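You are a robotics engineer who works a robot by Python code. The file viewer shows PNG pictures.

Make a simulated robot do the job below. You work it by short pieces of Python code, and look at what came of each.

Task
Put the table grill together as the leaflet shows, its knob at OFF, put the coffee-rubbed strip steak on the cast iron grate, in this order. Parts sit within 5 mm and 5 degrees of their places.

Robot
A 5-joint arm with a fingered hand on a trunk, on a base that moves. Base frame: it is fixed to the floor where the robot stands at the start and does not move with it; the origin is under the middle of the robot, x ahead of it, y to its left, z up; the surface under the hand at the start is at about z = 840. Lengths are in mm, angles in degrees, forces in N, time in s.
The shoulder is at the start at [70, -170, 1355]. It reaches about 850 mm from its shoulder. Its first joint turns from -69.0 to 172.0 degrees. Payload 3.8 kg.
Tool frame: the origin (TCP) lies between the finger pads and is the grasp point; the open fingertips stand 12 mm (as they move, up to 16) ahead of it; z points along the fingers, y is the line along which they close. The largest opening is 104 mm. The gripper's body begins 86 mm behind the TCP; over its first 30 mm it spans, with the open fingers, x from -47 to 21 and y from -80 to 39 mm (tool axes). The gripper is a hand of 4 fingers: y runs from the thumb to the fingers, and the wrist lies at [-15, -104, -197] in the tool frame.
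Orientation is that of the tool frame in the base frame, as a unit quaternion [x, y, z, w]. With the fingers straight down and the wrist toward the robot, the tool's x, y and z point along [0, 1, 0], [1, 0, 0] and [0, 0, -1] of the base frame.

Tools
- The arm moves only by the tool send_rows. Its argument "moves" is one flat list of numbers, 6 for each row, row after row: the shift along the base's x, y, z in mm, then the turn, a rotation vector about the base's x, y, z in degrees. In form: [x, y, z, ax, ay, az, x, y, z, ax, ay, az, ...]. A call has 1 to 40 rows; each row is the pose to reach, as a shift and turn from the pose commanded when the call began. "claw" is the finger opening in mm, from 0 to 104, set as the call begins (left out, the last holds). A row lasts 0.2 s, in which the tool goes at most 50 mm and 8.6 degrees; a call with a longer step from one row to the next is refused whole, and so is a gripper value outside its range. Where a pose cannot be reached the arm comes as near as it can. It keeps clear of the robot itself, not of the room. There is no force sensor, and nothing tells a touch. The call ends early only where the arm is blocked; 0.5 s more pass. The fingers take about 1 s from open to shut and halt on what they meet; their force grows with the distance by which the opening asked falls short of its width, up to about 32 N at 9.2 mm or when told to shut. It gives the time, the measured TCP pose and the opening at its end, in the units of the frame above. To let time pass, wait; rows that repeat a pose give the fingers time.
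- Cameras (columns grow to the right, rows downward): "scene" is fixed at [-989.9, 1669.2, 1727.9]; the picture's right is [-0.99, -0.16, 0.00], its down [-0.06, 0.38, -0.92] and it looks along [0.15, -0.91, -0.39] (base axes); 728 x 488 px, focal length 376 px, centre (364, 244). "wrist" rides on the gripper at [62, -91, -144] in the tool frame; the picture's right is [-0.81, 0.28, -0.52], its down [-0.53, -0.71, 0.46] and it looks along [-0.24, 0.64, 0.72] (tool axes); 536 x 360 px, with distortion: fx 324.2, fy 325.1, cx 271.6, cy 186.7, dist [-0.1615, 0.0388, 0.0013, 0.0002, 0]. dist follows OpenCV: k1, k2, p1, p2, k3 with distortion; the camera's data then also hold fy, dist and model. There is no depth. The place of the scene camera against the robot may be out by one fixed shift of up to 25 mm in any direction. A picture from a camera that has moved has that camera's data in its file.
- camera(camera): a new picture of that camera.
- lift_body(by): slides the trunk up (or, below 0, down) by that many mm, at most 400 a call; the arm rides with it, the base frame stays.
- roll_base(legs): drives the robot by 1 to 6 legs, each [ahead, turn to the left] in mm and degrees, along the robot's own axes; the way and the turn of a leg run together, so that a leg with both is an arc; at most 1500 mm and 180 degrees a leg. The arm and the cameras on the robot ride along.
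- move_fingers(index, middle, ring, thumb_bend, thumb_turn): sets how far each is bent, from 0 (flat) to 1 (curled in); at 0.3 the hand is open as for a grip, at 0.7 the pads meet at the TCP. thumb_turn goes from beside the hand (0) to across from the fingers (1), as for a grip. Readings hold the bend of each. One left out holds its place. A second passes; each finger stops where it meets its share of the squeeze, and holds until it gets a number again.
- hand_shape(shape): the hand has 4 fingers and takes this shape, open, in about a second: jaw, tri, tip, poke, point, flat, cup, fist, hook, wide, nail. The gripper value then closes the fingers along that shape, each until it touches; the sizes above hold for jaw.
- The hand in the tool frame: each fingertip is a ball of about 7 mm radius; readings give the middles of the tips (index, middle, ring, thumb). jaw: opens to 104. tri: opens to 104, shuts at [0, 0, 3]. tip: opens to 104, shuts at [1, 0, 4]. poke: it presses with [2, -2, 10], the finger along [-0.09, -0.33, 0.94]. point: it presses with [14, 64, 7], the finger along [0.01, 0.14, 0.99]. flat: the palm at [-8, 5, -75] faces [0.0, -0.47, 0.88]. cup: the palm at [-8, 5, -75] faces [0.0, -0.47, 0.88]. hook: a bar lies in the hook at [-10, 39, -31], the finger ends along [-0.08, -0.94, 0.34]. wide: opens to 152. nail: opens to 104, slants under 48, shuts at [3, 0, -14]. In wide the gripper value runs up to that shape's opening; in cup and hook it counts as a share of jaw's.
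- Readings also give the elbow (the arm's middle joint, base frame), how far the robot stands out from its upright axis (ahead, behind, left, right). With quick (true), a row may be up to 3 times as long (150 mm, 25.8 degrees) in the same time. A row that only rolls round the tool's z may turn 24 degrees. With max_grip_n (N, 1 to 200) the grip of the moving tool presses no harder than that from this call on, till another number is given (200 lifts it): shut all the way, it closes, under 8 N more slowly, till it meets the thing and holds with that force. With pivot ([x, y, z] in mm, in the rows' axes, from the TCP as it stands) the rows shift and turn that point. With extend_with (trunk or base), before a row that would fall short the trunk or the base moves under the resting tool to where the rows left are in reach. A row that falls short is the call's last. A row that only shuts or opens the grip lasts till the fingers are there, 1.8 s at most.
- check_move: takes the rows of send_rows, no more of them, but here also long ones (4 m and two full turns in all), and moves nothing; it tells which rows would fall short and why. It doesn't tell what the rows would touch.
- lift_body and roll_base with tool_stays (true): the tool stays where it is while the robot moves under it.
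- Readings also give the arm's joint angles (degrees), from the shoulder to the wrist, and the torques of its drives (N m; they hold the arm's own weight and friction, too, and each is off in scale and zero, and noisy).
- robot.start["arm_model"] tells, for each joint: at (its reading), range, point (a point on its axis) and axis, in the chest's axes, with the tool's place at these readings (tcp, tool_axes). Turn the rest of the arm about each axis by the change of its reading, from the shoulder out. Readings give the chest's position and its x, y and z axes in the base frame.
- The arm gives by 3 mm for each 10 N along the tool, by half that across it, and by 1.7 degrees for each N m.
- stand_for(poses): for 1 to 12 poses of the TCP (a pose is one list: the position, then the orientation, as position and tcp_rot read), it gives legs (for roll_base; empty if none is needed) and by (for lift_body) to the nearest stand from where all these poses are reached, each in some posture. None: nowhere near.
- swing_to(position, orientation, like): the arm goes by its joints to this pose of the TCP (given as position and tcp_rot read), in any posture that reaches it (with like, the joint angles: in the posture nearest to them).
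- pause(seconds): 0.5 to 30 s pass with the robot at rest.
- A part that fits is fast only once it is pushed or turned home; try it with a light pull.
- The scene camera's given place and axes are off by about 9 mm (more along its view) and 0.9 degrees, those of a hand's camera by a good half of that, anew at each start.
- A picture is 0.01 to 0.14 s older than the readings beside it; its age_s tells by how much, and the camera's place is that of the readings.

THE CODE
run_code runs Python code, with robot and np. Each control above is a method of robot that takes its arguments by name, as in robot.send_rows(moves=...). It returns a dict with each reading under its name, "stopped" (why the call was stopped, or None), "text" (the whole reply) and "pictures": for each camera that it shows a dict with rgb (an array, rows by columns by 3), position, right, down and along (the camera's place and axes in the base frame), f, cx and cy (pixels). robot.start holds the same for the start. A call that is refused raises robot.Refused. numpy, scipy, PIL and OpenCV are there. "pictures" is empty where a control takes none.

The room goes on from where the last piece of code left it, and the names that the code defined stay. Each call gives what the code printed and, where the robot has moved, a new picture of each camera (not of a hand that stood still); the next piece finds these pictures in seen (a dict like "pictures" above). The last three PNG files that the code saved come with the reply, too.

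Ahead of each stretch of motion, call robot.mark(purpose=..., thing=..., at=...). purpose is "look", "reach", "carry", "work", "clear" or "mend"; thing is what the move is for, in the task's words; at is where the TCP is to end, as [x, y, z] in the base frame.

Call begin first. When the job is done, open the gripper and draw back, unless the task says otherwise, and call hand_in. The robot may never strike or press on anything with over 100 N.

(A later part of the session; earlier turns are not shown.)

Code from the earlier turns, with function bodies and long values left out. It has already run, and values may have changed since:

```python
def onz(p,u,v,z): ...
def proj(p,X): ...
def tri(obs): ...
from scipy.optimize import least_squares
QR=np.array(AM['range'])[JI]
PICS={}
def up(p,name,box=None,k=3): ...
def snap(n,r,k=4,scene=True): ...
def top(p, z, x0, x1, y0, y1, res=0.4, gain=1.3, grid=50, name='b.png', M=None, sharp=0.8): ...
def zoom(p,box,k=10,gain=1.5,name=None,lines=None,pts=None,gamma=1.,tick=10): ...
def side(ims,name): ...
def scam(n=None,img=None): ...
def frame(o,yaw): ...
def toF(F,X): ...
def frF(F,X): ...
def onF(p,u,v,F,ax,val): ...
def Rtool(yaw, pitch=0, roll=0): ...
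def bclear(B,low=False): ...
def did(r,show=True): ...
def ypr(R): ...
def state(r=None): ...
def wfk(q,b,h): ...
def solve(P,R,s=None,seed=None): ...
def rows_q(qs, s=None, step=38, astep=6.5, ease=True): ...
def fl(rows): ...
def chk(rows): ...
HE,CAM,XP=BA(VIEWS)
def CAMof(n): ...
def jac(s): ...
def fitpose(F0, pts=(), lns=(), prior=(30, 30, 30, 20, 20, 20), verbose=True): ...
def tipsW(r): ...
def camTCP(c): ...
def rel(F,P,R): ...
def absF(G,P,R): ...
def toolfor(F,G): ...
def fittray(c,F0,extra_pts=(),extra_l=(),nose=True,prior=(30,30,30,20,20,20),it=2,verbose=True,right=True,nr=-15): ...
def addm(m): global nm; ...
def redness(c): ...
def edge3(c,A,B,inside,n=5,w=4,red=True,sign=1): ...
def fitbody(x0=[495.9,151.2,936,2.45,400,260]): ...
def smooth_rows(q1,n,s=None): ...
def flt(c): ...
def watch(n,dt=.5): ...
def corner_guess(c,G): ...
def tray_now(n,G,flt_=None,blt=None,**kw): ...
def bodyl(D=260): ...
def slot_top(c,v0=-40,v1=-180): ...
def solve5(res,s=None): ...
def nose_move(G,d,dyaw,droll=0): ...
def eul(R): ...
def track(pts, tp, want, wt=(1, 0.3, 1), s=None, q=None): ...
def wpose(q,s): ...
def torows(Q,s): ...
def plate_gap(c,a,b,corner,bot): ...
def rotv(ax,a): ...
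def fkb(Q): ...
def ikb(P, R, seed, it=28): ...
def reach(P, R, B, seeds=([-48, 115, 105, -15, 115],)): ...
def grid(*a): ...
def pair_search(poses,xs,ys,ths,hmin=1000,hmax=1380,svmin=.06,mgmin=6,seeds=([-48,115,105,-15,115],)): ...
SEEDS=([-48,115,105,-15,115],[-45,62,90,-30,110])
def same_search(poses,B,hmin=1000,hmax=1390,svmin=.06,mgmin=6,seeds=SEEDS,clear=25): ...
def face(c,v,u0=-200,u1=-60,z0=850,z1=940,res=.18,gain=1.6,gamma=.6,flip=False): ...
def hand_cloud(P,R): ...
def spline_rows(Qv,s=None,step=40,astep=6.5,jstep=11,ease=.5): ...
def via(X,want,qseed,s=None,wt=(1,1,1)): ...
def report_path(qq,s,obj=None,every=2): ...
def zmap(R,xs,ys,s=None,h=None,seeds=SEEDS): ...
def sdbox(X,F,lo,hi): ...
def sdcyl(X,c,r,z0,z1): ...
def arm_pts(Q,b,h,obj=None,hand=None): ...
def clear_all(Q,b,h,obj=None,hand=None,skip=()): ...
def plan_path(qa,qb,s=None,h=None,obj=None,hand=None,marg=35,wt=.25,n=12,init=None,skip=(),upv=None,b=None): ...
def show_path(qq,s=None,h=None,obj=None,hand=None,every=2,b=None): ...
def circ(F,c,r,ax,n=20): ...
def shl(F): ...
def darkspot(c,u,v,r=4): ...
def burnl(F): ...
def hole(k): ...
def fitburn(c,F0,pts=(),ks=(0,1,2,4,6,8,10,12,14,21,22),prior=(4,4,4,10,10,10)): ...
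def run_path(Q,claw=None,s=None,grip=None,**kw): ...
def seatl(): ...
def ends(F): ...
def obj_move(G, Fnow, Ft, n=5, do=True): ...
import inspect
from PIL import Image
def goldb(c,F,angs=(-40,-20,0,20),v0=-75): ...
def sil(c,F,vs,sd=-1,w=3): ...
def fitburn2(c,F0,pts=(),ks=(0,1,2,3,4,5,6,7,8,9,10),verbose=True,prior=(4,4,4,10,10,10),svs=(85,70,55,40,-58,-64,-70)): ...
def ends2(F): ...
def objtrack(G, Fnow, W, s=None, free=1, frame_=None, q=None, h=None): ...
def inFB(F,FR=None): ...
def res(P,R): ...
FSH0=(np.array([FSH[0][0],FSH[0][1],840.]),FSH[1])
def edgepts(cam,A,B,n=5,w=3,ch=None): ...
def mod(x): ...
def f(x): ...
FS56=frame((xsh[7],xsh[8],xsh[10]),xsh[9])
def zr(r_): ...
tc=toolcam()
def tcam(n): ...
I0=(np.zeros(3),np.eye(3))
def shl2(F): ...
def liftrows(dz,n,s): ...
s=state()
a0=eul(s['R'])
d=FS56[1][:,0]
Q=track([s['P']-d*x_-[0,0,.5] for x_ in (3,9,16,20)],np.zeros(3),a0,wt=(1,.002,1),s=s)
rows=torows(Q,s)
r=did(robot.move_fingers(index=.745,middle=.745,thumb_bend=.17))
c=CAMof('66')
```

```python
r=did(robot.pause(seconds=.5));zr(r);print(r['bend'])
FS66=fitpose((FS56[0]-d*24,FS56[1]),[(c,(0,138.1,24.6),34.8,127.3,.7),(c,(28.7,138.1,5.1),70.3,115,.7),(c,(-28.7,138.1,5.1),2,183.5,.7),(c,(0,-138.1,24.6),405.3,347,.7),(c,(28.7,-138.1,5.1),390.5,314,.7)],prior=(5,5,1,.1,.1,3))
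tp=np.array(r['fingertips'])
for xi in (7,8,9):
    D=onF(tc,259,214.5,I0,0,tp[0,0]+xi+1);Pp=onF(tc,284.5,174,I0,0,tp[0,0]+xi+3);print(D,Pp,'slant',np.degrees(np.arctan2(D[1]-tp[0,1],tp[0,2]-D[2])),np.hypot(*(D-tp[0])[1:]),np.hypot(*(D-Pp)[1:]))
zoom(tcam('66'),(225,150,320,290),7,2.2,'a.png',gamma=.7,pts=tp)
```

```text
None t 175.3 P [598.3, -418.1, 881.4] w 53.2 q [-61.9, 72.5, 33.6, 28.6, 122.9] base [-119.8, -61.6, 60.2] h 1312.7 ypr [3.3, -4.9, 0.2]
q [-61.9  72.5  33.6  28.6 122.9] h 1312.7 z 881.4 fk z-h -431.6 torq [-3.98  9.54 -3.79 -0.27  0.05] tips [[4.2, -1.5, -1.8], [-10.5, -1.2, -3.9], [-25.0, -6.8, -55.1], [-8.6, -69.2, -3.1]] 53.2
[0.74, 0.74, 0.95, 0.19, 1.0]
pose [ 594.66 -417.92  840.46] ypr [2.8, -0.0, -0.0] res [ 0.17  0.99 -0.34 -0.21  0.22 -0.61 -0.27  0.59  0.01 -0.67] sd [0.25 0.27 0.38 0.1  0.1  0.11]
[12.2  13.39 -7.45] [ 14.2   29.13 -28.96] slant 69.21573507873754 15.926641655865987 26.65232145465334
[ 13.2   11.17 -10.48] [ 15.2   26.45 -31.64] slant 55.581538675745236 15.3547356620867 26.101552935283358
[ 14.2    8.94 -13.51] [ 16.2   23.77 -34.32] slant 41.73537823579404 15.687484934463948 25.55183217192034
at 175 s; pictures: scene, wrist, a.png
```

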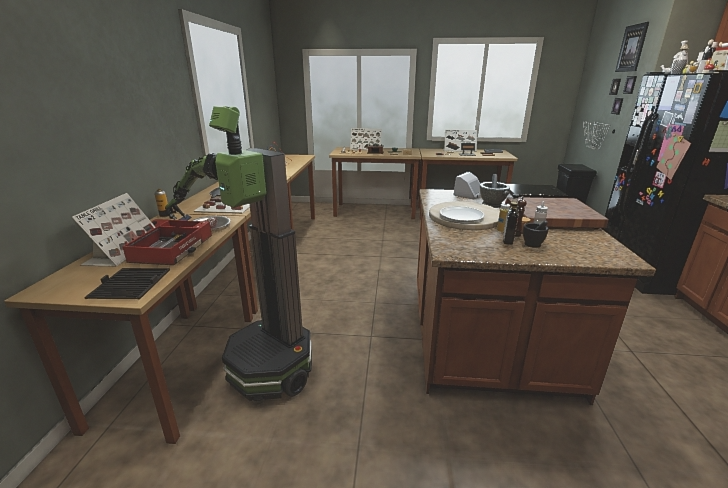

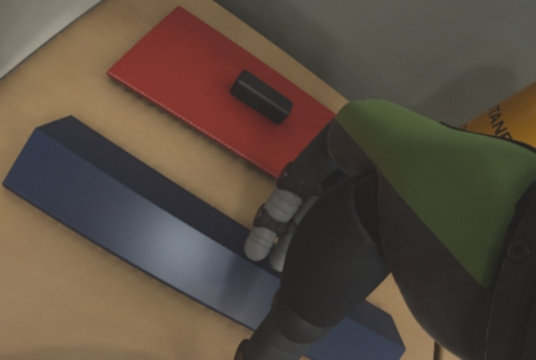

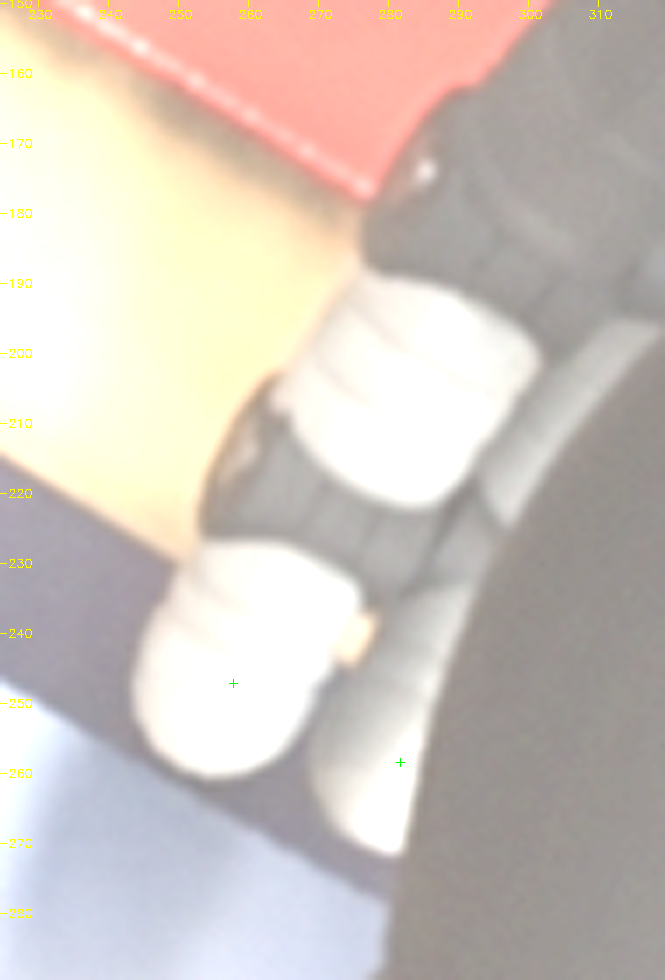

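```python
r=did(robot.move_fingers(index=.755,thumb_bend=.05,thumb_turn=.97));zr(r);print(r['bend'])
r=did(robot.pause(seconds=.5));zr(r);print(r['bend'])
```

```text
None t 176.2 P [598.3, -418.1, 881.4] w 54.0 q [-62.0, 72.5, 33.6, 28.6, 122.9] base [-119.8, -61.6, 60.2] h 1312.7 ypr [3.3, -4.9, 0.2]
q [-62.   72.5  33.6  28.6 122.9] h 1312.7 z 881.4 fk z-h -431.6 torq [-3.97  9.74 -3.73 -0.27  0.04] tips [[5.2, -4.8, -3.8], [-10.5, -1.2, -3.9], [-25.0, -6.8, -55.1], [7.0, -73.3, -3.7]] 54.0
[0.75, 0.74, 0.95, 0.16, 0.93]
None t 176.7 P [598.3, -418.1, 881.4] w 54.8 q [-62.0, 72.5, 33.6, 28.6, 122.9] base [-119.8, -61.6, 60.2] h 1312.7 ypr [3.3, -4.9, 0.2]
q [-62.   72.5  33.6  28.6 122.9] h 1312.7 z 881.4 fk z-h -431.6 torq [-3.91  9.66 -3.76 -0.27  0.01] tips [[5.2, -4.8, -3.8], [-10.5, -1.2, -3.9], [-25.0, -6.8, -55.1], [6.4, -74.9, -4.2]] 54.8
[0.75, 0.74, 0.95, 0.14, 0.92]
at 177 s; pictures: scene, wrist
```

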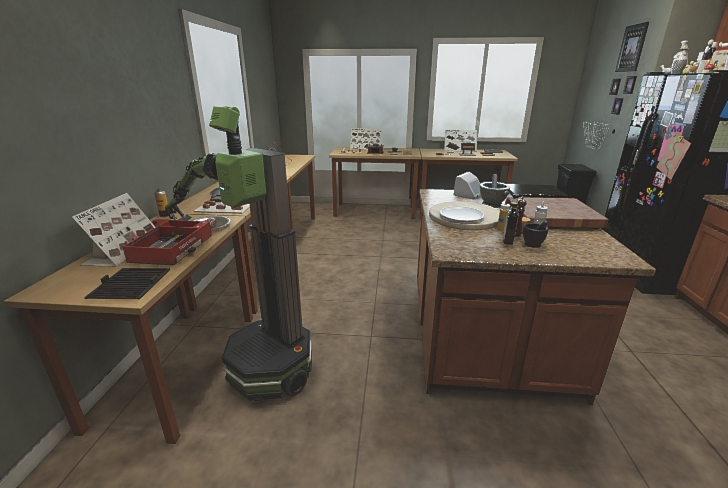

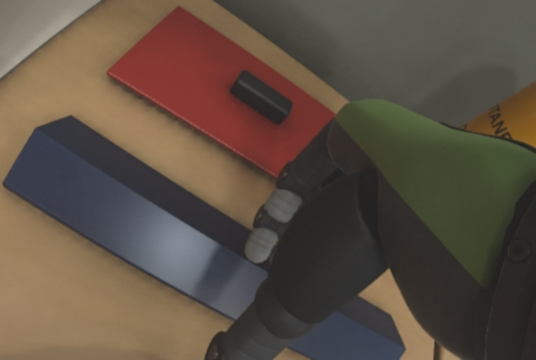

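```python
r=did(robot.move_fingers(index=.735,middle=.735,thumb_bend=.06,thumb_turn=1.0));zr(r);print(r['bend'])
r=did(robot.pause(seconds=.5));zr(r);print(r['bend'])
```

```text
None t 177.6 P [598.3, -418.1, 881.4] w 61.7 q [-61.9, 72.5, 33.6, 28.6, 122.9] base [-119.8, -61.6, 60.2] h 1312.7 ypr [3.3, -4.9, 0.2]
q [-61.9  72.5  33.6  28.6 122.9] h 1312.7 z 881.4 fk z-h -431.6 torq [-4.18  9.73 -3.71 -0.28  0.02] tips [[5.4, 0.2, 0.2], [-9.7, 1.0, -1.4], [-25.0, -6.8, -55.1], [2.3, -76.7, -6.4]] 61.7
[0.73, 0.73, 0.95, 0.04, 0.95]
None t 178.1 P [598.3, -418.1, 881.4] w 61.7 q [-62.0, 72.5, 33.6, 28.6, 122.9] base [-119.8, -61.6, 60.2] h 1312.7 ypr [3.3, -4.9, 0.2]
q [-62.   72.5  33.6  28.6 122.9] h 1312.7 z 881.4 fk z-h -431.6 torq [-3.95  9.54 -3.62 -0.26  0.06] tips [[5.4, 0.2, 0.2], [-9.7, 1.0, -1.4], [-25.0, -6.8, -55.1], [2.3, -76.7, -6.4]] 61.7
[0.73, 0.73, 0.95, 0.04, 0.95]
at 178 s; pictures: scene, wrist
```

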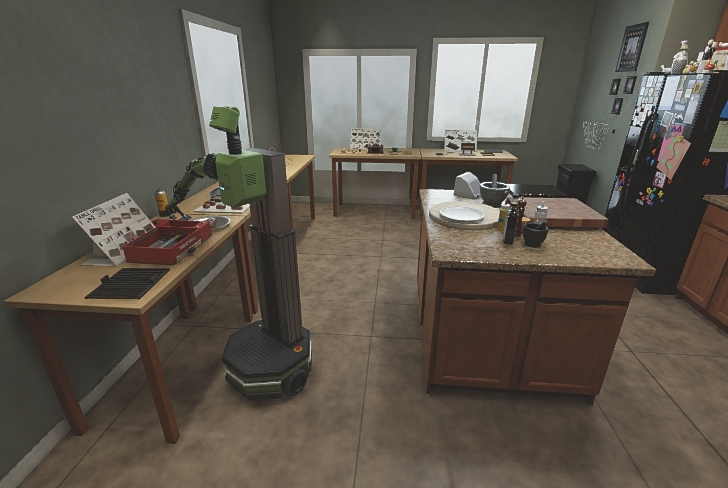

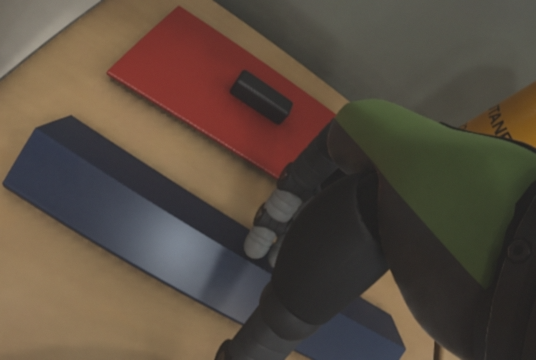

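```python
s=state();tp=np.array(r['fingertips'])
Rg=Rtool(2.8+1,2.0,5.0);mid=(tp[0]+tp[1])/2
Pg=frF(FS66,(36.5,1.5,0));Pg[2]=847.0;Pg=Pg-Rg@mid
x,e=solve(Pg,Rg,s);rise=wfk(x[:5],s['b'],s['h'])[0][2]-s['p'][2];print(x,e,'rise',rise,'trunk',x[5]-s['h'],toF(FS66,tp[[0,1,3]]@Rg.T+Pg))
rows,qq=rows_q([x[:5]],s,step=14)
for q in qq: P_,R_=wpose(q,s);print(toF(FS66,tp[[0,1,3]]@R_.T+P_).ravel())
```

```text
[ -51.16   70.85   22.25   36.71  118.58 1248.85] 3.767918586595451e-13 rise 29.0230283871 trunk -63.85405009391843 [[ 35.97   9.08   6.39]
 [ 37.03  -6.08   6.69]
 [-41.03   4.02   9.99]]
[ 10.74   6.12  46.12  11.8   -8.99  47.38 -65.54   1.99  57.58]
[ 20.63   7.48  54.56  21.7   -7.66  55.49 -55.98   2.9   63.31]
[ 29.99   8.54  63.66  31.05  -6.62  64.23 -46.88   3.63  69.45]
[ 35.96   9.08  70.24  37.02  -6.08  70.55 -41.04   4.02  73.85]
at 178 s; pictures: none, as the robot has not moved
```

```python
rows=smooth_rows(x[:5],4);chk(rows)
r=did(robot.send_rows(moves=fl(rows)));print(toF(FS66,tipsW(r)[[0,1,3]]))
dz=float(853-tipsW(r)[:2,2].mean())
r=did(robot.lift_body(by=round(dz,1)));zr(r);print(toF(FS66,tipsW(r)[[0,1,3]]))
snap('67',r,scene=False);c=CAMof('67')
zoom(c,(0,60,440,360),3,1.6,'a.png',lines=shl2(FS66),gamma=.8,tick=20,pts=tipsW(r))
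```

```text
every row is in reach
None t 179.4 P [632.2, -413.6, 908.5] w 61.7 q [-51.2, 70.9, 22.2, 36.7, 118.4] base [-119.8, -61.6, 60.2] h 1312.9 ypr [3.8, 2.2, 4.7]
[[ 37.79   7.9   68.29]
 [ 38.85  -7.26  68.68]
 [-39.22   2.87  71.67]]
None t 180.6 P [631.0, -412.2, 854.4] w 61.7 q [-51.1, 70.8, 22.2, 36.6, 118.3] base [-119.8, -61.6, 60.2] h 1257.9 ypr [3.8, 2.1, 4.8]
q [-51.1  70.8  22.2  36.6 118.3] h 1257.9 z 854.4 fk z-h -402.7 torq [-3.92 12.29 -3.15 -0.33  0.02] tips [[5.4, 0.2, 0.2], [-9.7, 1.0, -1.4], [-25.0, -6.8, -55.1], [2.3, -76.7, -6.4]] 61.7
[[ 36.66   9.36  14.2 ]
 [ 37.73  -5.8   14.56]
 [-40.34   4.32  17.68]]
at 181 s; pictures: scene, wrist, a.png
```

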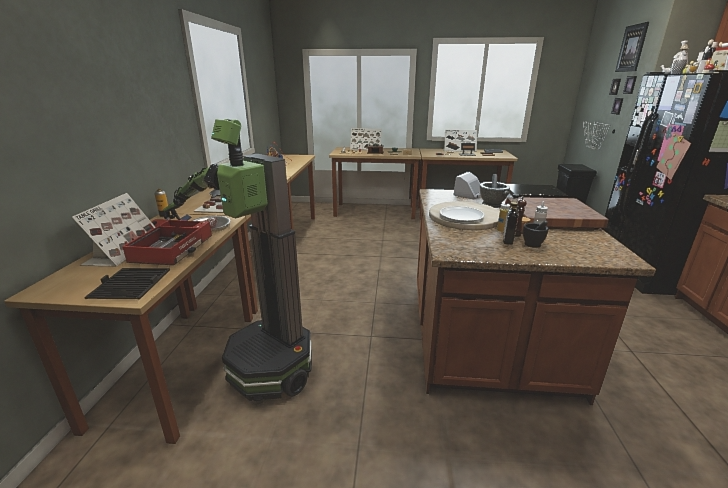

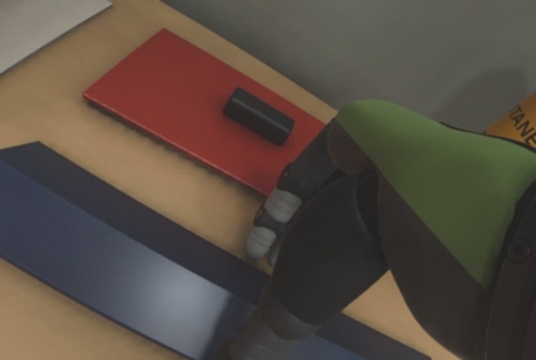

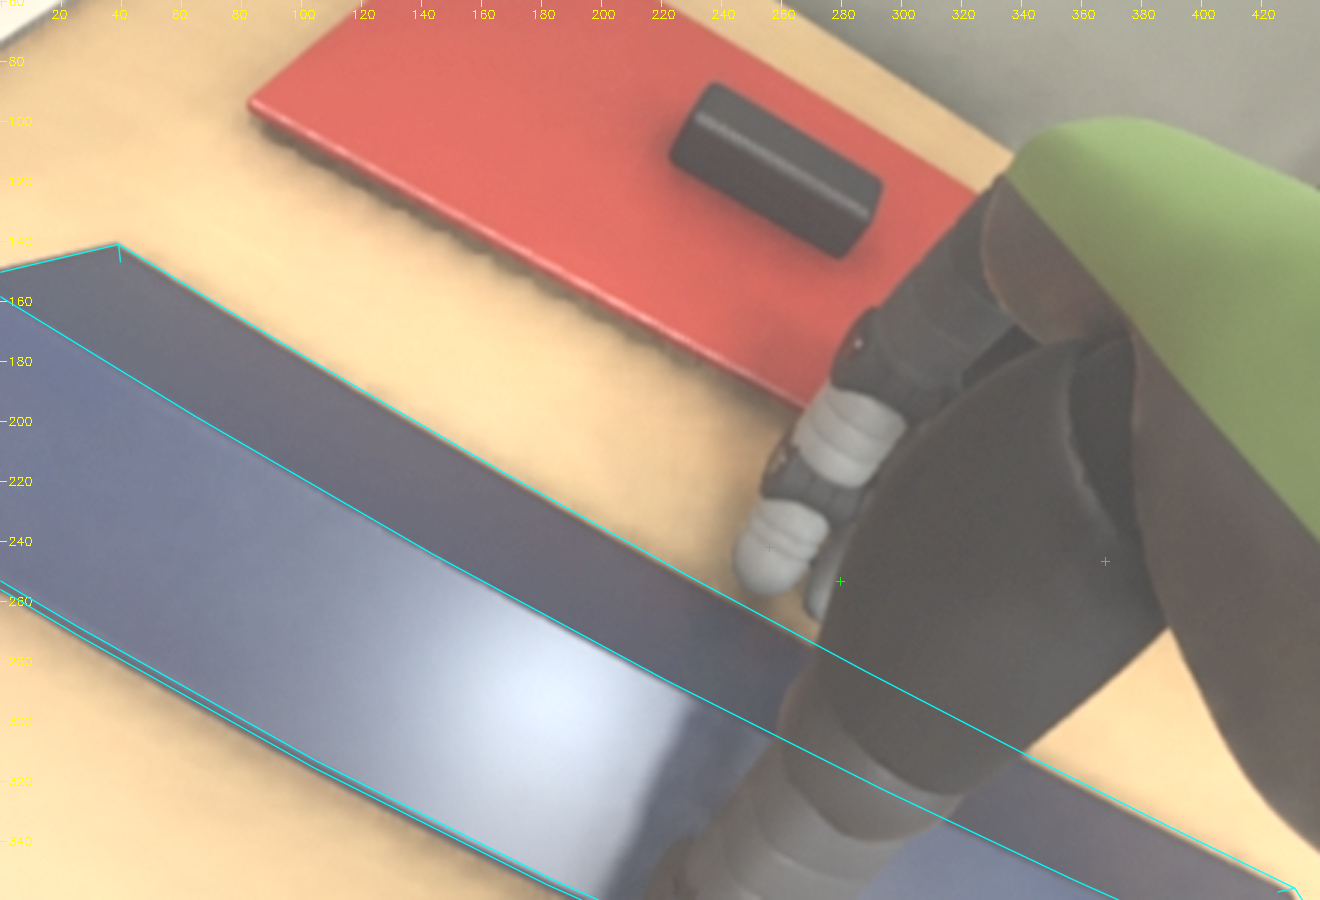

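```python
r=did(robot.lift_body(by=-11));zr(r);print(toF(FS66,tipsW(r)[[0,1,3]]))
r=did(robot.move_fingers(thumb_bend=.4));zr(r);print(toF(FS66,tipsW(r)[[0,1,3]]),r['bend'])
r=did(robot.pause(seconds=.6));zr(r);print(toF(FS66,tipsW(r)[[0,1,3]]),r['bend'])
snap('68',r,scene=False);c=CAMof('68')
side([zoom(CAM['67'],(190,190,310,360),5,1.8,gamma=.8,tick=20),zoom(c,(190,190,310,360),5,1.8,gamma=.8,tick=20)],'a.png')
```

```text
None t 181.5 P [630.9, -414.2, 848.5] w 60.3 q [-51.1, 70.9, 22.1, 36.5, 118.4] base [-119.8, -61.6, 60.2] h 1248.3 ypr [3.6, 2.4, 4.6]
q [-51.1  70.9  22.1  36.5 118.4] h 1248.3 z 848.5 fk z-h -401.5 torq [-4.02  9.53 -1.94  0.11 -0.07] tips [[5.5, -1.0, -0.7], [-9.7, 1.0, -1.4], [-25.0, -6.8, -55.1], [2.3, -76.7, -6.4]] 60.3
[[ 35.25   7.38   9.14]
 [ 37.5   -7.8    8.69]
 [-40.55   2.57  11.35]]
None t 182.8 P [627.7, -412.6, 852.9] w 45.5 q [-52.5, 71.6, 22.5, 36.9, 119.9] base [-119.8, -61.6, 60.2] h 1248.6 ypr [3.5, 1.7, 4.4]
q [-52.5  71.6  22.5  36.9 119.9] h 1248.6 z 852.9 fk z-h -398.0 torq [-3.14  6.89 -0.09 -0.69 -0.38] tips [[6.3, 7.1, 2.9], [-15.6, 8.8, 3.0], [-25.0, -6.8, -55.1], [-3.0, -52.1, 1.6]] 45.5
[[ 40.34  10.32  10.24]
 [ 42.37 -11.49   8.51]
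 [-18.73   0.18   9.08]] [0.71, 0.69, 0.95, 0.4, 1.0]
None t 183.4 P [630.5, -414.1, 853.5] w 45.9 q [-53.0, 71.9, 22.5, 37.0, 119.8] base [-119.8, -61.6, 60.2] h 1248.0 ypr [3.8, 1.4, 4.1]
q [-53.   71.9  22.5  37.  119.8] h 1248.0 z 853.5 fk z-h -396.0 torq [-3.26  5.91  2.21  1.15 -0.07] tips [[7.0, 4.9, 2.3], [-7.6, 7.6, 0.9], [-25.0, -6.8, -55.1], [1.6, -55.9, 1.4]] 45.9
[[ 40.79   9.32  11.36]
 [ 43.75  -5.29  11.78]
 [-19.89   2.73  10.43]] [0.71, 0.71, 0.95, 0.38, 0.98]
at 183 s; pictures: scene, wrist, a.png
```

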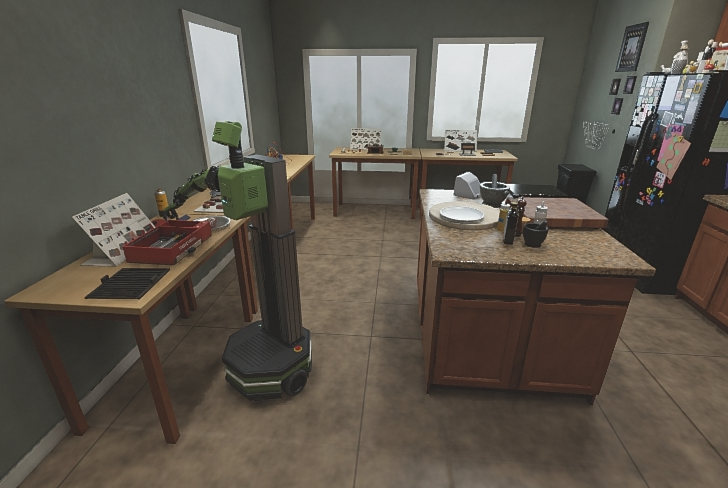

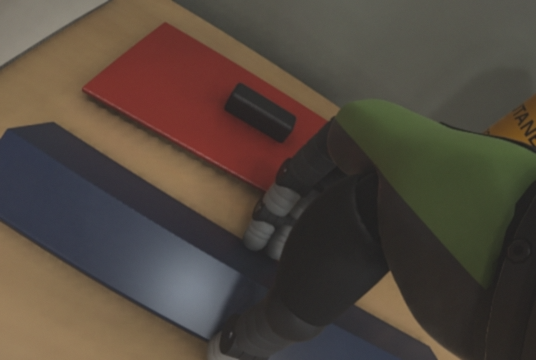

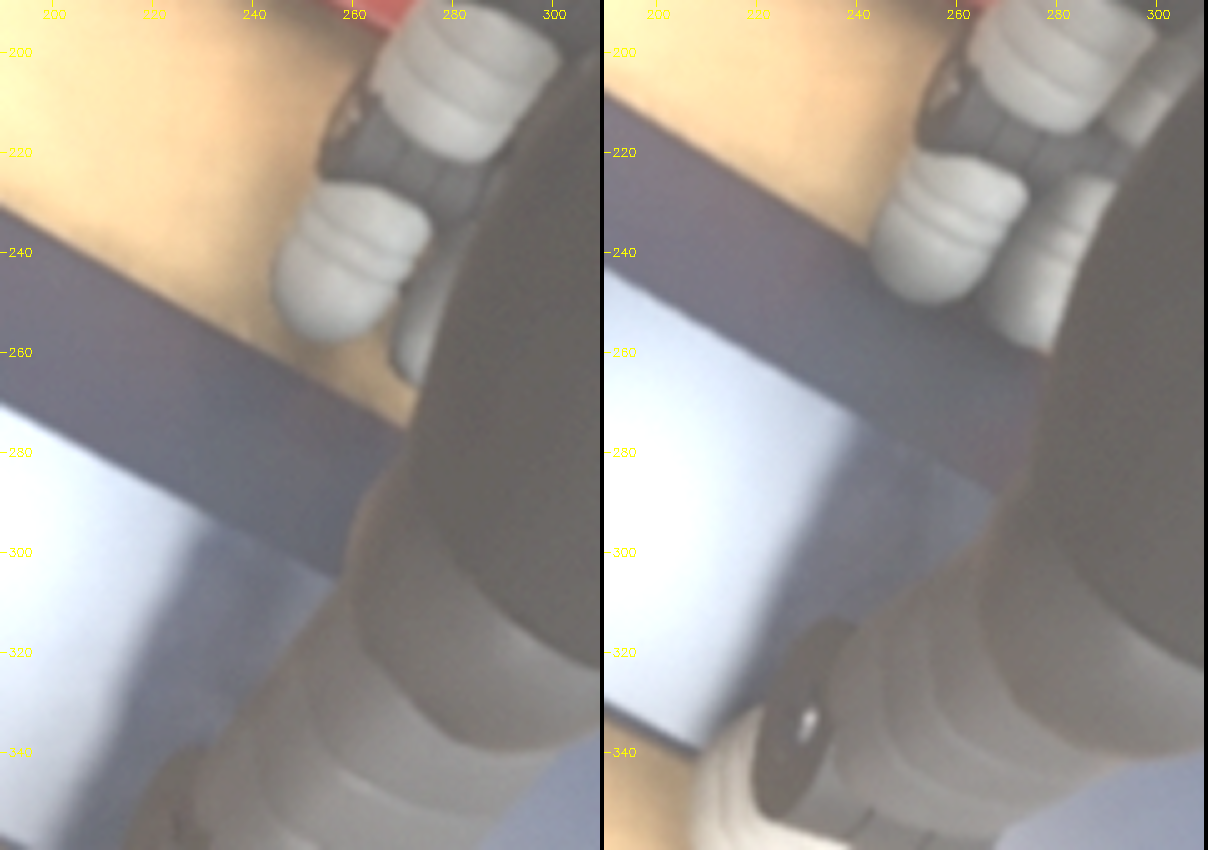

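```python
ims=[]
keys=[k for k in CAM if int(k)<=34]
def sees(cam,X):
    d=np.array(X)-cam['position'];
    if d@cam['along']/np.linalg.norm(d)<.65: return False
    u,v=proj(cam,X)[0];return 0<u<536 and 0<v<360
for X in ((626,-600,840),(500,-650,840),(400,-430,860),(688,-520,860),(300,-600,840),(600,-750,860)):
    print(X,[(k,proj(CAM[k],X)[0].round().tolist()) for k in CAM if sees(CAM[k],X) and not (proj(CAM[k],X)[0][0]>285 and proj(CAM[k],X)[0][1]>100 and proj(CAM[k],X)[0][1]<300)])
a=top(scam('51'),840,100,900,-1100,0,res=1.0,gain=1.4,name='a.png',grid=100)
up(PICS['51']['s'],'b.png',box=(130,170,290,260),k=9)
```

```text
(626, -600, 840) [('31', [359.0, 317.0]), ('34', [353.0, 319.0]), ('36', [481.0, 309.0]), ('37', [504.0, 318.0]), ('39', [532.0, 311.0]), ('47', [525.0, 326.0]), ('59', [457.0, 359.0]), ('60', [457.0, 359.0]), ('61', [462.0, 359.0]), ('62', [452.0, 358.0]), ('66', [419.0, 341.0])]
(500, -650, 840) [('0', [423.0, 353.0]), ('40', [534.0, 343.0]), ('42', [524.0, 335.0]), ('43', [534.0, 334.0])]
(400, -430, 860) []
(688, -520, 860) [('1', [388.0, 334.0]), ('35', [450.0, 320.0])]
(300, -600, 840) [('16', [500.0, 308.0]), ('19', [497.0, 300.0]), ('29', [409.0, 345.0])]
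(600, -750, 860) [('0', [466.0, 314.0]), ('36', [521.0, 345.0])]
at 183 s; pictures: a.png, b.png
```

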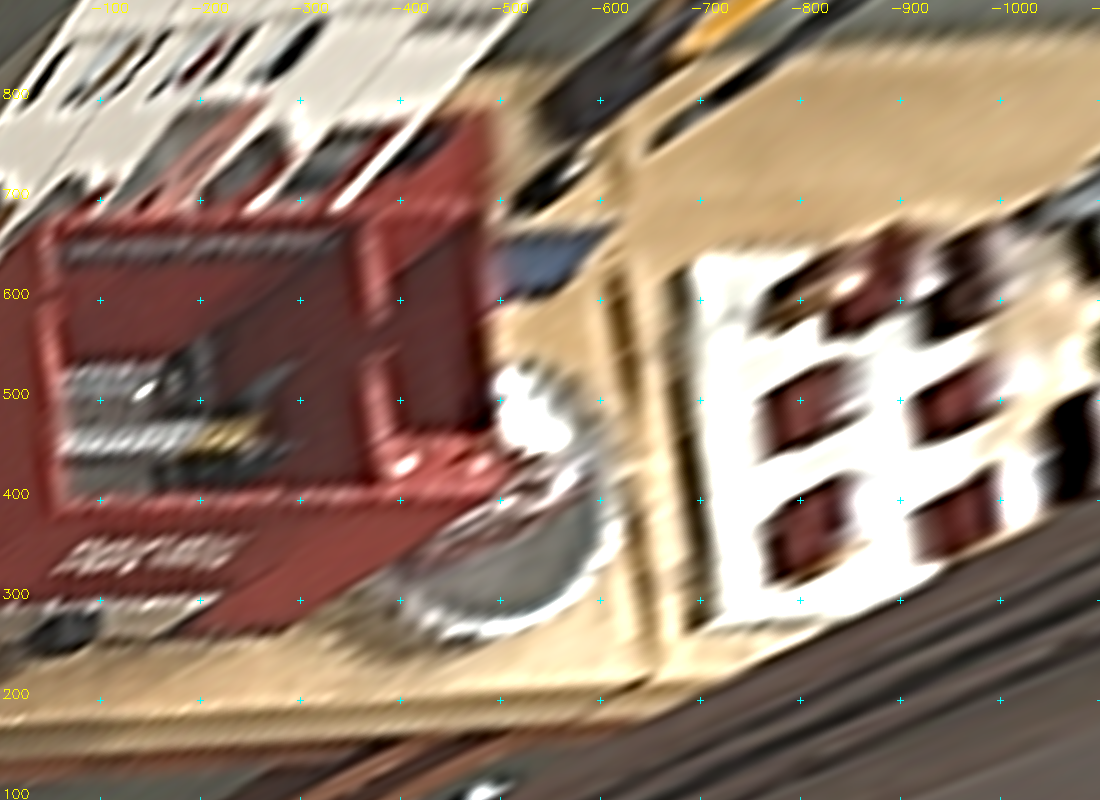

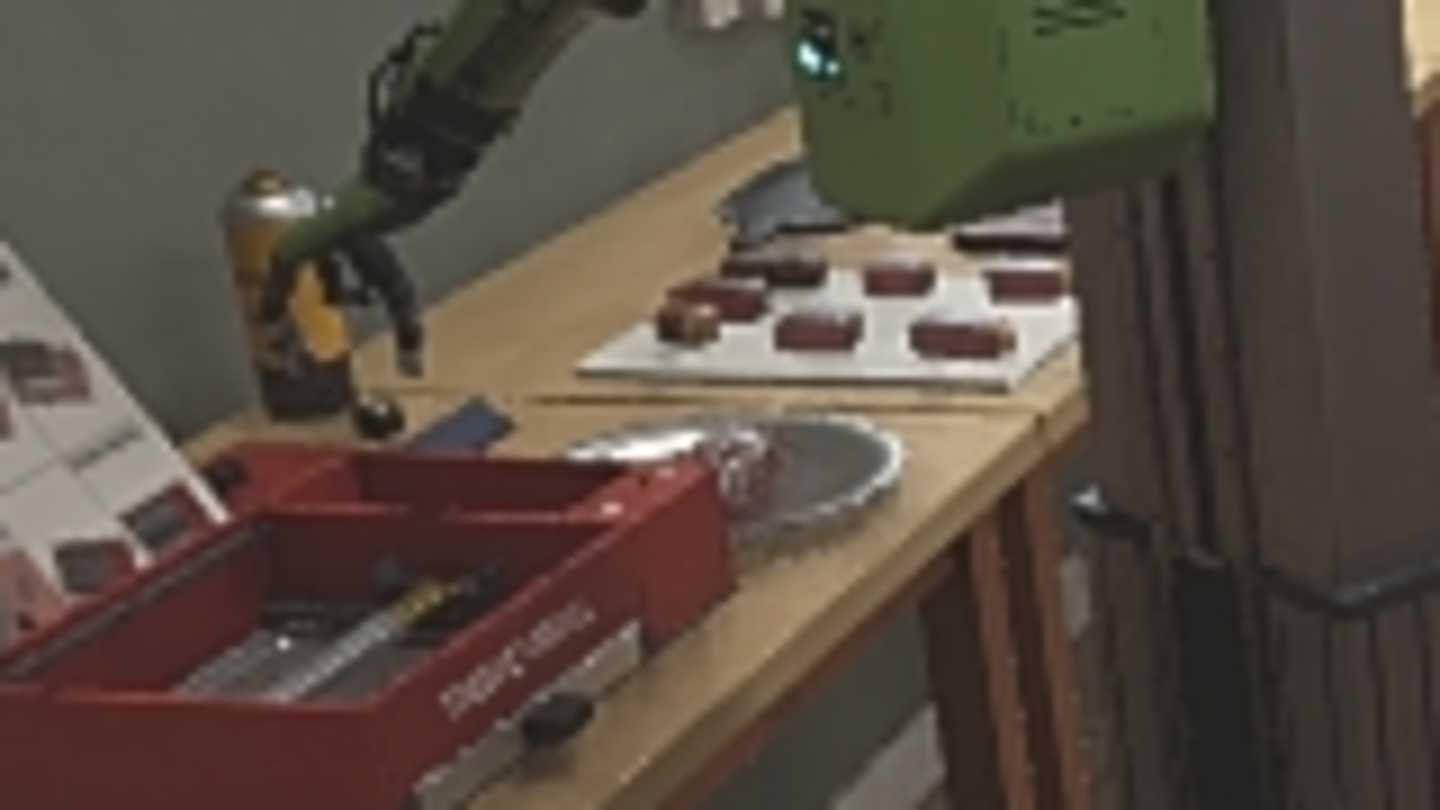

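```python
print(robot.start['arm_model'])
ims=[zoom(CAM['1'],(340,290,440,360),7,1.6,gamma=.7),zoom(CAM['35'],(410,285,500,360),7,1.6,gamma=.7)]
side(ims,'a.png')
side([zoom(CAM['0'],(330,250,536,360),3.3,1.4,gamma=.8,tick=20),zoom(CAM['29'],(300,250,460,360),4,1.4,gamma=.8,tick=20)],'b.png')
s=state()
for X in ((611,-556,848),(630,-561,848),(600,-700,860)):
  for yw in (-115,-100,-87,-72,-55):
    best=None
    for sd in ([-50,70,30,27,25],[-30,50,60,0,30],[-10,60,40,60,0],[-50,70,30,27,-150],[20,40,40,60,-30]):
        def f(q):
            P,R=wpose(q[:5],s);P=P+[0,0,q[5]-s['h']];a=eul(R);return np.r_[P+R@[5,8,3.3]-X,(a[0]-yw)*1,(a[1]+28)*3,a[2]*.3]
        rr=least_squares(f,np.r_[sd,1280],bounds=(np.r_[QR[:,0]+2,600],np.r_[QR[:,1]-2,1480]))
        if best is None or rr.cost<best.cost: best=rr
    P,R=wpose(best.x[:5],s);print(X,yw,best.x,round(best.cost,1),ypr(R))
```

```text
{'at': [-53.0, 135.42, 0.0, 137.37, 0.0, -47.37, 135.42], 'range': [[-66.0, 170.0], [-23.0, 147.0], [0.0, 0.0], [2.0, 144.0], [0.0, 0.0], [-115.0, 115.0], [-172.0, 172.0]], 'point': [[69.9, -100.1, 0.1], [69.9, -169.3, 0.1], [127.9, -240.8, 43.8], [280.9, -407.6, 122.0], [304.5, -374.9, 35.5], [302.4, -275.3, -129.6], [335.5, -275.4, -173.5]], 'axis': [[0.0, -1.0, 0.0002], [-0.6018, 0.0002, 0.7987], [0.0, 0.0, 0.0], [0.5606, 0.7123, 0.4223], [0.0, 0.0, 0.0], [0.5606, 0.7123, 0.4223], [0.6018, -0.0002, -0.7986]], 'slides': [False, False, False, False, False, False, False], 'tcp': [406.8, -260.4, -326.8], 'tool_axes': [[0.0, 1.0, -0.0002], [1.0, 0.0, 0.0], [0.0, -0.0002, -1.0]]}
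(611, -556, 848) -115 [ -16.49   53.97    4.    -11.77 -142.32 1299.97] 228.5 [-111.7, -27.7, 70.2]
(611, -556, 848) -100 [ -64.     64.61   31.38    9.98 -122.31 1247.54] 128.3 [-94.8, -28.3, 50.4]
(611, -556, 848) -87 [ -64.     66.07   16.44   33.64 -133.7  1201.12] 83.8 [-84.9, -28.1, 42.6]
(611, -556, 848) -72 [ -64.     67.91    4.     49.78 -140.24 1144.39] 93.5 [-77.8, -27.2, 39.7]
(611, -556, 848) -55 [ -61.7    67.12    4.     48.88 -145.5  1154.58] 308.1 [-74.5, -25.7, 40.0]
(630, -561, 848) -115 [ -15.92   56.4     4.    -13.67 -141.21 1269.15] 252.7 [-111.5, -27.7, 73.8]
(630, -561, 848) -100 [ -64.     66.29   27.71   12.36 -120.29 1220.96] 142.1 [-94.2, -28.3, 52.6]
(630, -561, 848) -87 [ -64.     68.1    10.78   37.73 -130.58 1161.73] 93.8 [-85.0, -28.1, 45.1]
(630, -561, 848) -72 [ -63.67   69.01    4.     46.16 -134.97 1131.63] 133.9 [-80.8, -26.9, 43.5]
(630, -561, 848) -55 [ -59.8    67.71    4.     44.33 -140.61 1146.9 ] 399.8 [-77.8, -25.6, 44.8]
(600, -700, 860) -115 [ -64.     63.89    4.     17.92 -103.71 1090.68] 278.7 [-105.2, -28.1, 71.0]
(600, -700, 860) -100 [ -64.     63.92    4.     18.2  -104.64 1091.74] 242.6 [-104.9, -27.5, 70.3]
(600, -700, 860) -87 [ -64.     63.94    4.     18.52 -105.54 1092.98] 389.1 [-104.6, -27.1, 69.7]
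(600, -700, 860) -72 [ -64.     63.94    4.     18.97 -106.72 1094.81] 762.9 [-104.2, -26.5, 68.8]
(600, -700, 860) -55 [-49.76  74.3    4.   -36.62  -6.65 908.08] 1209.9 [-32.5, -28.8, -142.5]
at 183 s; pictures: a.png, b.png
```

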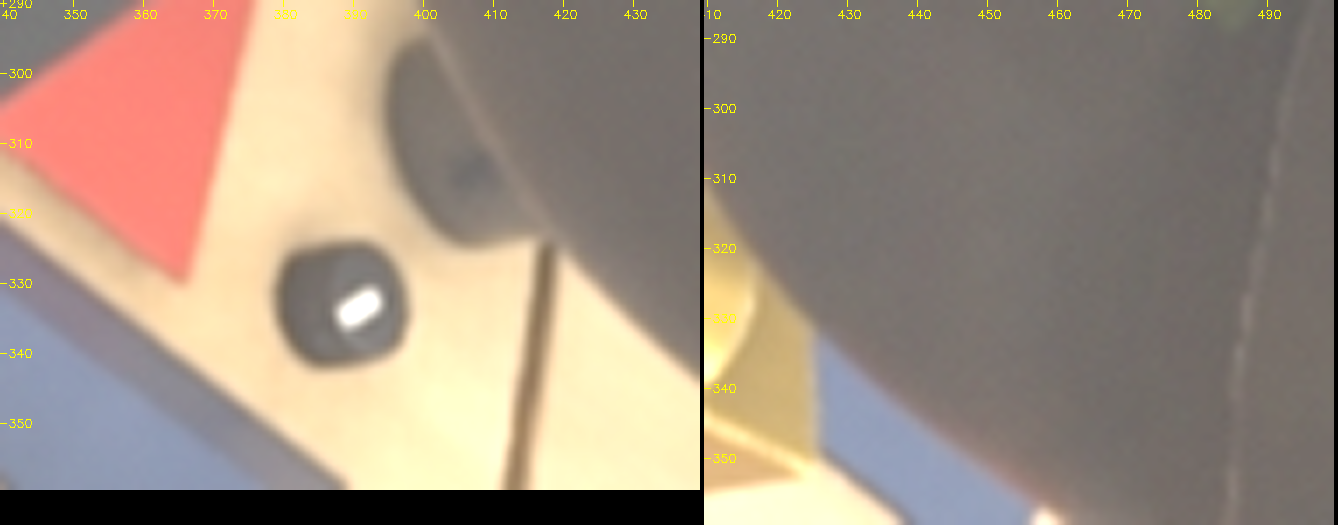

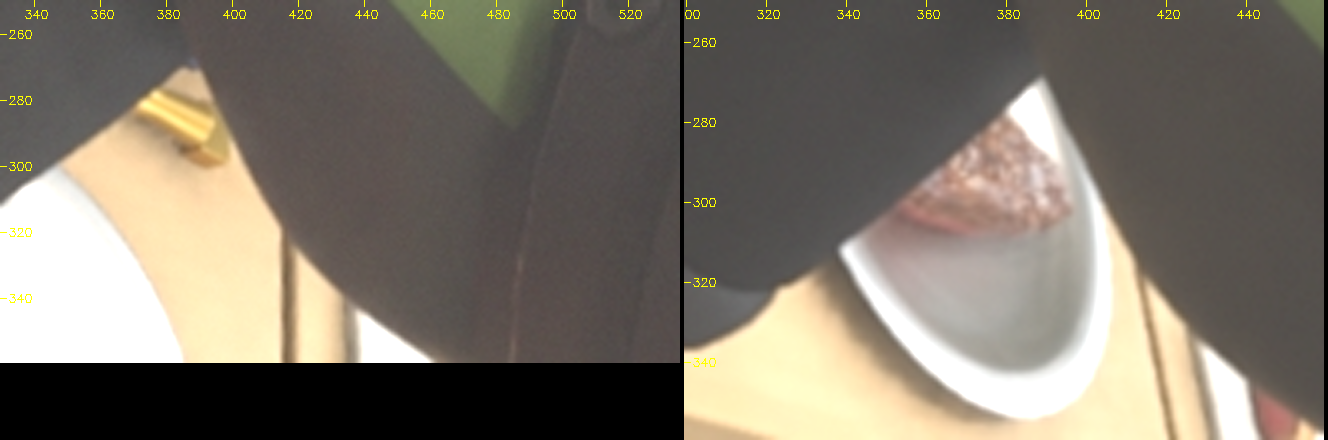

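```python
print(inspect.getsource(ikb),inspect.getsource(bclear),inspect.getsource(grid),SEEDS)
B=grid(np.arange(-300,121,30),np.arange(-900,301,50),np.arange(-60,150,10));B=B[bclear(B)>25];print(len(B))
SD=([-50,70,30,27,25],[-30,50,60,0,100],[40,10,60,-60,90],[40,10,60,-60,-90],[70,10,30,-90,90],[70,10,30,-90,-90],[-50,70,30,27,-140])
import time
for name,X,R,tp_ in (('index',(611,-556,848),Rtool(-87,-28,0),[5,8,3.3]),('index-60',(611,-556,848),Rtool(-60,-28,0),[5,8,3.3]),('thumb',(611,-556,849),Rtool(70,25,0),[0,-28,-14])):
    t0=time.time();Q_,h_,mg,sv=reach(np.array(X)-R@tp_,R,B,SD);ok=(mg>4)&(h_<1480)&(h_>1000)
    dist=np.hypot(B[:,0]+120,B[:,1]+62)+5*np.abs(B[:,2]-60);print(name,ok.sum(),time.time()-t0)
    for i in np.argsort(np.where(ok,dist,1e9))[:min(10,ok.sum())]: print(B[i],Q_[i],h_[i].round(),mg[i].round(),sv[i].round(3))
```

```text
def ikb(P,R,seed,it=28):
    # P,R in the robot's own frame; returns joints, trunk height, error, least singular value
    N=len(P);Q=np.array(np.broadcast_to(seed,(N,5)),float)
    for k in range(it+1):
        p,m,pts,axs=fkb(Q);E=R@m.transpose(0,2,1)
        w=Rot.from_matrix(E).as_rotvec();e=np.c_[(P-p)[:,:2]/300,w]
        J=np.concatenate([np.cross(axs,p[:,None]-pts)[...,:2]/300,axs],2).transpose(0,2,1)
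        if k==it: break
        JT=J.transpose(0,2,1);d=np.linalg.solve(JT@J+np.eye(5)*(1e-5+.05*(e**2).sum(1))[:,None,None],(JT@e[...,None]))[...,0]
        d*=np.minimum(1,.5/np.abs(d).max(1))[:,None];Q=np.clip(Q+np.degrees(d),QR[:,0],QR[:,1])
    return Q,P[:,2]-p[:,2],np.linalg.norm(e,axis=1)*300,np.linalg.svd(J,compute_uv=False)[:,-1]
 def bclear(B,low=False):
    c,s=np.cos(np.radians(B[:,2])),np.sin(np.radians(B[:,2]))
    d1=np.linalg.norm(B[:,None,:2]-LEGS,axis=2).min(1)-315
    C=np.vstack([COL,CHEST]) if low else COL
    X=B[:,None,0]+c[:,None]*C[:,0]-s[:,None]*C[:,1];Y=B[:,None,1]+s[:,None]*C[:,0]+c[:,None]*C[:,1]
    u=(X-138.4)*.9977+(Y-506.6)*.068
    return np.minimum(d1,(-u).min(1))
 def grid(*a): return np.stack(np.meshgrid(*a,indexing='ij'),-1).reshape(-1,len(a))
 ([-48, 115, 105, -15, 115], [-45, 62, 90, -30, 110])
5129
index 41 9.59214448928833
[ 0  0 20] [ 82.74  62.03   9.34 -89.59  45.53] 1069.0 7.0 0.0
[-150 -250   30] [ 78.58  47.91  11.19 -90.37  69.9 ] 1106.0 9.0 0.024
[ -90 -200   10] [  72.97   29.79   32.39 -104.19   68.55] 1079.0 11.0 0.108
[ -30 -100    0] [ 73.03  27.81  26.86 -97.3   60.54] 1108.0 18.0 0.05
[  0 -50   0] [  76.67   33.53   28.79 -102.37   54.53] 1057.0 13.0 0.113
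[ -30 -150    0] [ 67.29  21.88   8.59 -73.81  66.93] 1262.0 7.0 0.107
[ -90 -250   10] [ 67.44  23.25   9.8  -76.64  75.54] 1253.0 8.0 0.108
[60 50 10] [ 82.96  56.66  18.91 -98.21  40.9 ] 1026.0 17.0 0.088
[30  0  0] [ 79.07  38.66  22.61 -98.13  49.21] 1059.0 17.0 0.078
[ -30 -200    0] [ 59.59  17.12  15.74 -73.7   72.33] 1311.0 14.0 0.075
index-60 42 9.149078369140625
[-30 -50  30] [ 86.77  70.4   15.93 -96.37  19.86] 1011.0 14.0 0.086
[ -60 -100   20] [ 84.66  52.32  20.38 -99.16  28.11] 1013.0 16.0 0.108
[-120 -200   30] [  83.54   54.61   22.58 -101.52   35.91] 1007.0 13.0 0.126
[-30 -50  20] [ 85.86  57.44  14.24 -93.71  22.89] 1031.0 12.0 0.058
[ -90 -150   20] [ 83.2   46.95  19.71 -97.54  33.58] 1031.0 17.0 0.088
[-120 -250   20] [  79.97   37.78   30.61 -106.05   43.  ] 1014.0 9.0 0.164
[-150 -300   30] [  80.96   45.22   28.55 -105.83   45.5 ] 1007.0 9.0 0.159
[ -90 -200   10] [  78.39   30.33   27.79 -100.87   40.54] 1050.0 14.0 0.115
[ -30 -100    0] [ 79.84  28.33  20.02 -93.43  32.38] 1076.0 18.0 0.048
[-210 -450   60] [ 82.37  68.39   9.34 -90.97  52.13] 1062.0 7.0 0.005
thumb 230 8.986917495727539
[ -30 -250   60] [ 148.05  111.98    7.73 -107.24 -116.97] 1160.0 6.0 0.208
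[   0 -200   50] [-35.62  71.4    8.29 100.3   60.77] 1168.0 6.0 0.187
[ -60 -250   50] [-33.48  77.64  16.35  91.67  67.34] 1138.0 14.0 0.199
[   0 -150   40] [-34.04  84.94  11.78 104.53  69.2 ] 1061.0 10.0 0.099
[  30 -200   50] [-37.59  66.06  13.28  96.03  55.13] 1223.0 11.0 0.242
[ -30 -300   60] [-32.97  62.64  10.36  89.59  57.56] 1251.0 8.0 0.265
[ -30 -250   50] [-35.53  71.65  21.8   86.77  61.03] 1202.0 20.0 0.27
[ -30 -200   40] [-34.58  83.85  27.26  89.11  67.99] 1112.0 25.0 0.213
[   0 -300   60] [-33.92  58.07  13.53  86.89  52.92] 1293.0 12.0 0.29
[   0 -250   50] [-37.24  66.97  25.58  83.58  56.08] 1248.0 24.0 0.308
at 183 s; pictures: none, as the robot has not moved
```

```python
def rimpts(cam,L,w=4): 
    return L
obsP={'0':[(352,301),(364,314),(376,334),(384,356)],'29':[(338.5,312),(350,332),(368,349),(386,354),(401,345),(406,322),(401,297)]}
ims=[zoom(CAM[k],b,kk,1.3,gamma=.9,tick=20) for k,b,kk in (('32',(0,270,300,360),4),('31',(0,310,300,360),4))]
Image.fromarray(np.vstack(ims)).save('a.png')
for z in (855,860,865):
    X=np.array([onz(CAM[k],u,v,z)[:2] for k in obsP for u,v in obsP[k]]);rr=least_squares(lambda p:np.linalg.norm(X-p[:2],axis=1)-p[2],[390,-450,130]);print(z,rr.x,rr.fun.round(0))
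print('knob base',onz(CAM['1'],386.5,333,840),'top',onz(CAM['1'],391.5,332.5,862),'lid FR',onz(CAM['1'],366,330,847))
print('gap',onz(CAM['51'],390,275,840),onz(CAM['51'],385,358,840),onz(CAM['1'],417.5,325,840),onz(CAM['1'],413.5,354,840),onz(CAM['29'],414,318,840),onz(CAM['29'],421,358,840))
X,e=tri([(CAM['51'],73.3,151),(CAM['52'],89.5,68.7),(CAM['66'],106.3,72.3),(CAM['67'],82.5,94)]);print('lid FL top',X,e)
X,e=tri([(CAM['51'],143,83),(CAM['52'],172,7),(CAM['67'],163,29)]);print('lid BL top',X,e)
```

```text
855 [ 376.28 -442.05  136.15] [ 2.  2.  0. -3. -2.  1.  0. -1.  2.  3. -3.]
860 [ 374.46 -433.94  136.56] [ 1.  2.  1. -2. -3.  1.  1.  0.  2.  2. -5.]
865 [ 372.71 -425.79  137.04] [ 1.  2.  2. -0. -4.  1.  2.  1.  2.  1. -7.]
knob base [ 703.47 -534.17  840.  ] top [ 695.02 -525.56  862.  ] lid FR [ 671.46 -478.62  847.  ]
gap [ 760.21 -617.59  840.  ] [ 659.66 -623.97  840.  ] [ 775.97 -613.48  840.  ] [ 709.48 -618.83  840.  ] [ 378.33 -646.88  840.  ] [ 280.78 -647.4   840.  ]
lid FL top [ 658.87 -271.96  846.49] [[1.1, 0.1], [-0.5, -0.8], [-0.7, 0.1], [-0.0, 0.4]]
lid BL top [ 762.66 -263.99  848.87] [[-1.1, -0.1], [-0.1, 0.3], [1.4, -0.1]]
at 183 s; pictures: a.png
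```

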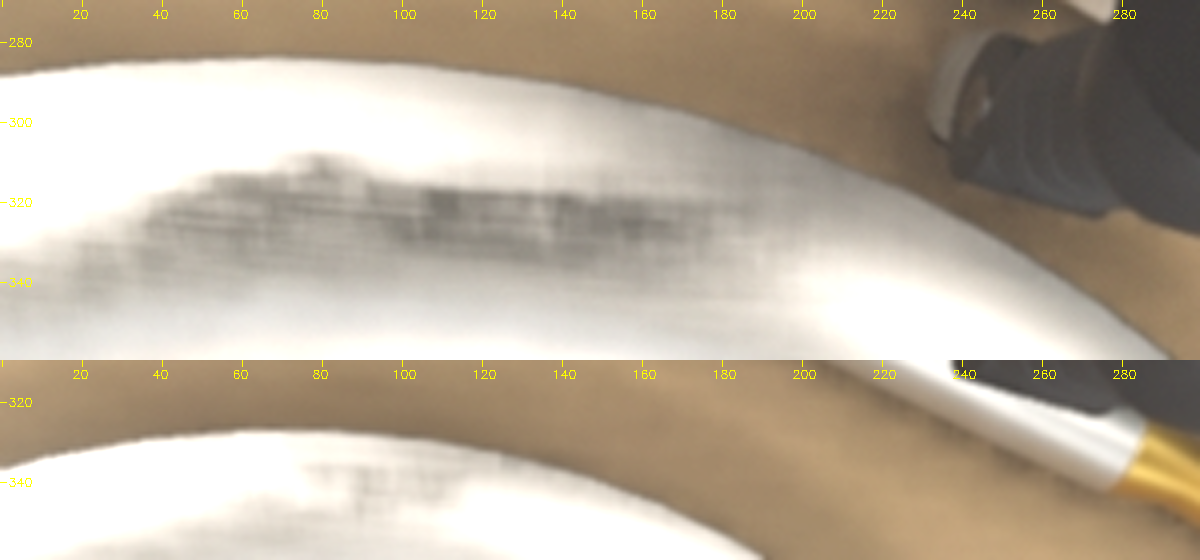

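```python
obsP['32']=[(0,288.5),(60,283.7),(120,288),(180,301),(240,324),(285,355)];obsP['31']=[(0,337),(70,327.3),(130,334),(185,356)]
def f(p):
    X=np.array([onz(CAM[k],u,v,p[3])[:2] for k in obsP for u,v in obsP[k]]);return np.linalg.norm(X-p[:2],axis=1)-p[2]
rr=least_squares(f,[390,-450,130,860]);print(rr.x,rr.fun.round(1));PLATE=rr.x
sc=scam('51');print(tri([(CAM['1'],388.3,333),(sc,130+378/9-.5,170+414/9-.5)]))
print('can base',tri([(CAM['1'],407,309),(sc,130+305/9-.5,170+410/9-.5)]))
KN=frame((698,-529,840),0)
side([zoom(CAM['1'],(370,315,410,352),16,1.6,gamma=.7,lines=[circ(KN,(0,0,z),16,2) for z in(0,22)]),zoom(sc,(155,200,195,228),16,1.6,gamma=.7,lines=[circ(KN,(0,0,z),16,2) for z in(0,22)]+shl2(FSH0))],'a.png')
```

```text
[ 374.13 -436.87  135.86  858.55] [ 2.8  3.1  1.6 -1.6 -2.3  0.8  0.7 -0.4  1.5  1.9 -4.7  0.9  0.7  0.  -0.6 -0.5 -1.6  0.5 -0.3 -0.9 -1.7]
(array([ 694.81, -523.58,  855.74]), [[-0.1, -0.5], [0.2, 0.0]])
can base (array([ 797.68, -578.53,  833.67]), [[0.0, -1.1], [0.4, 0.1]])
at 183 s; pictures: a.png
```

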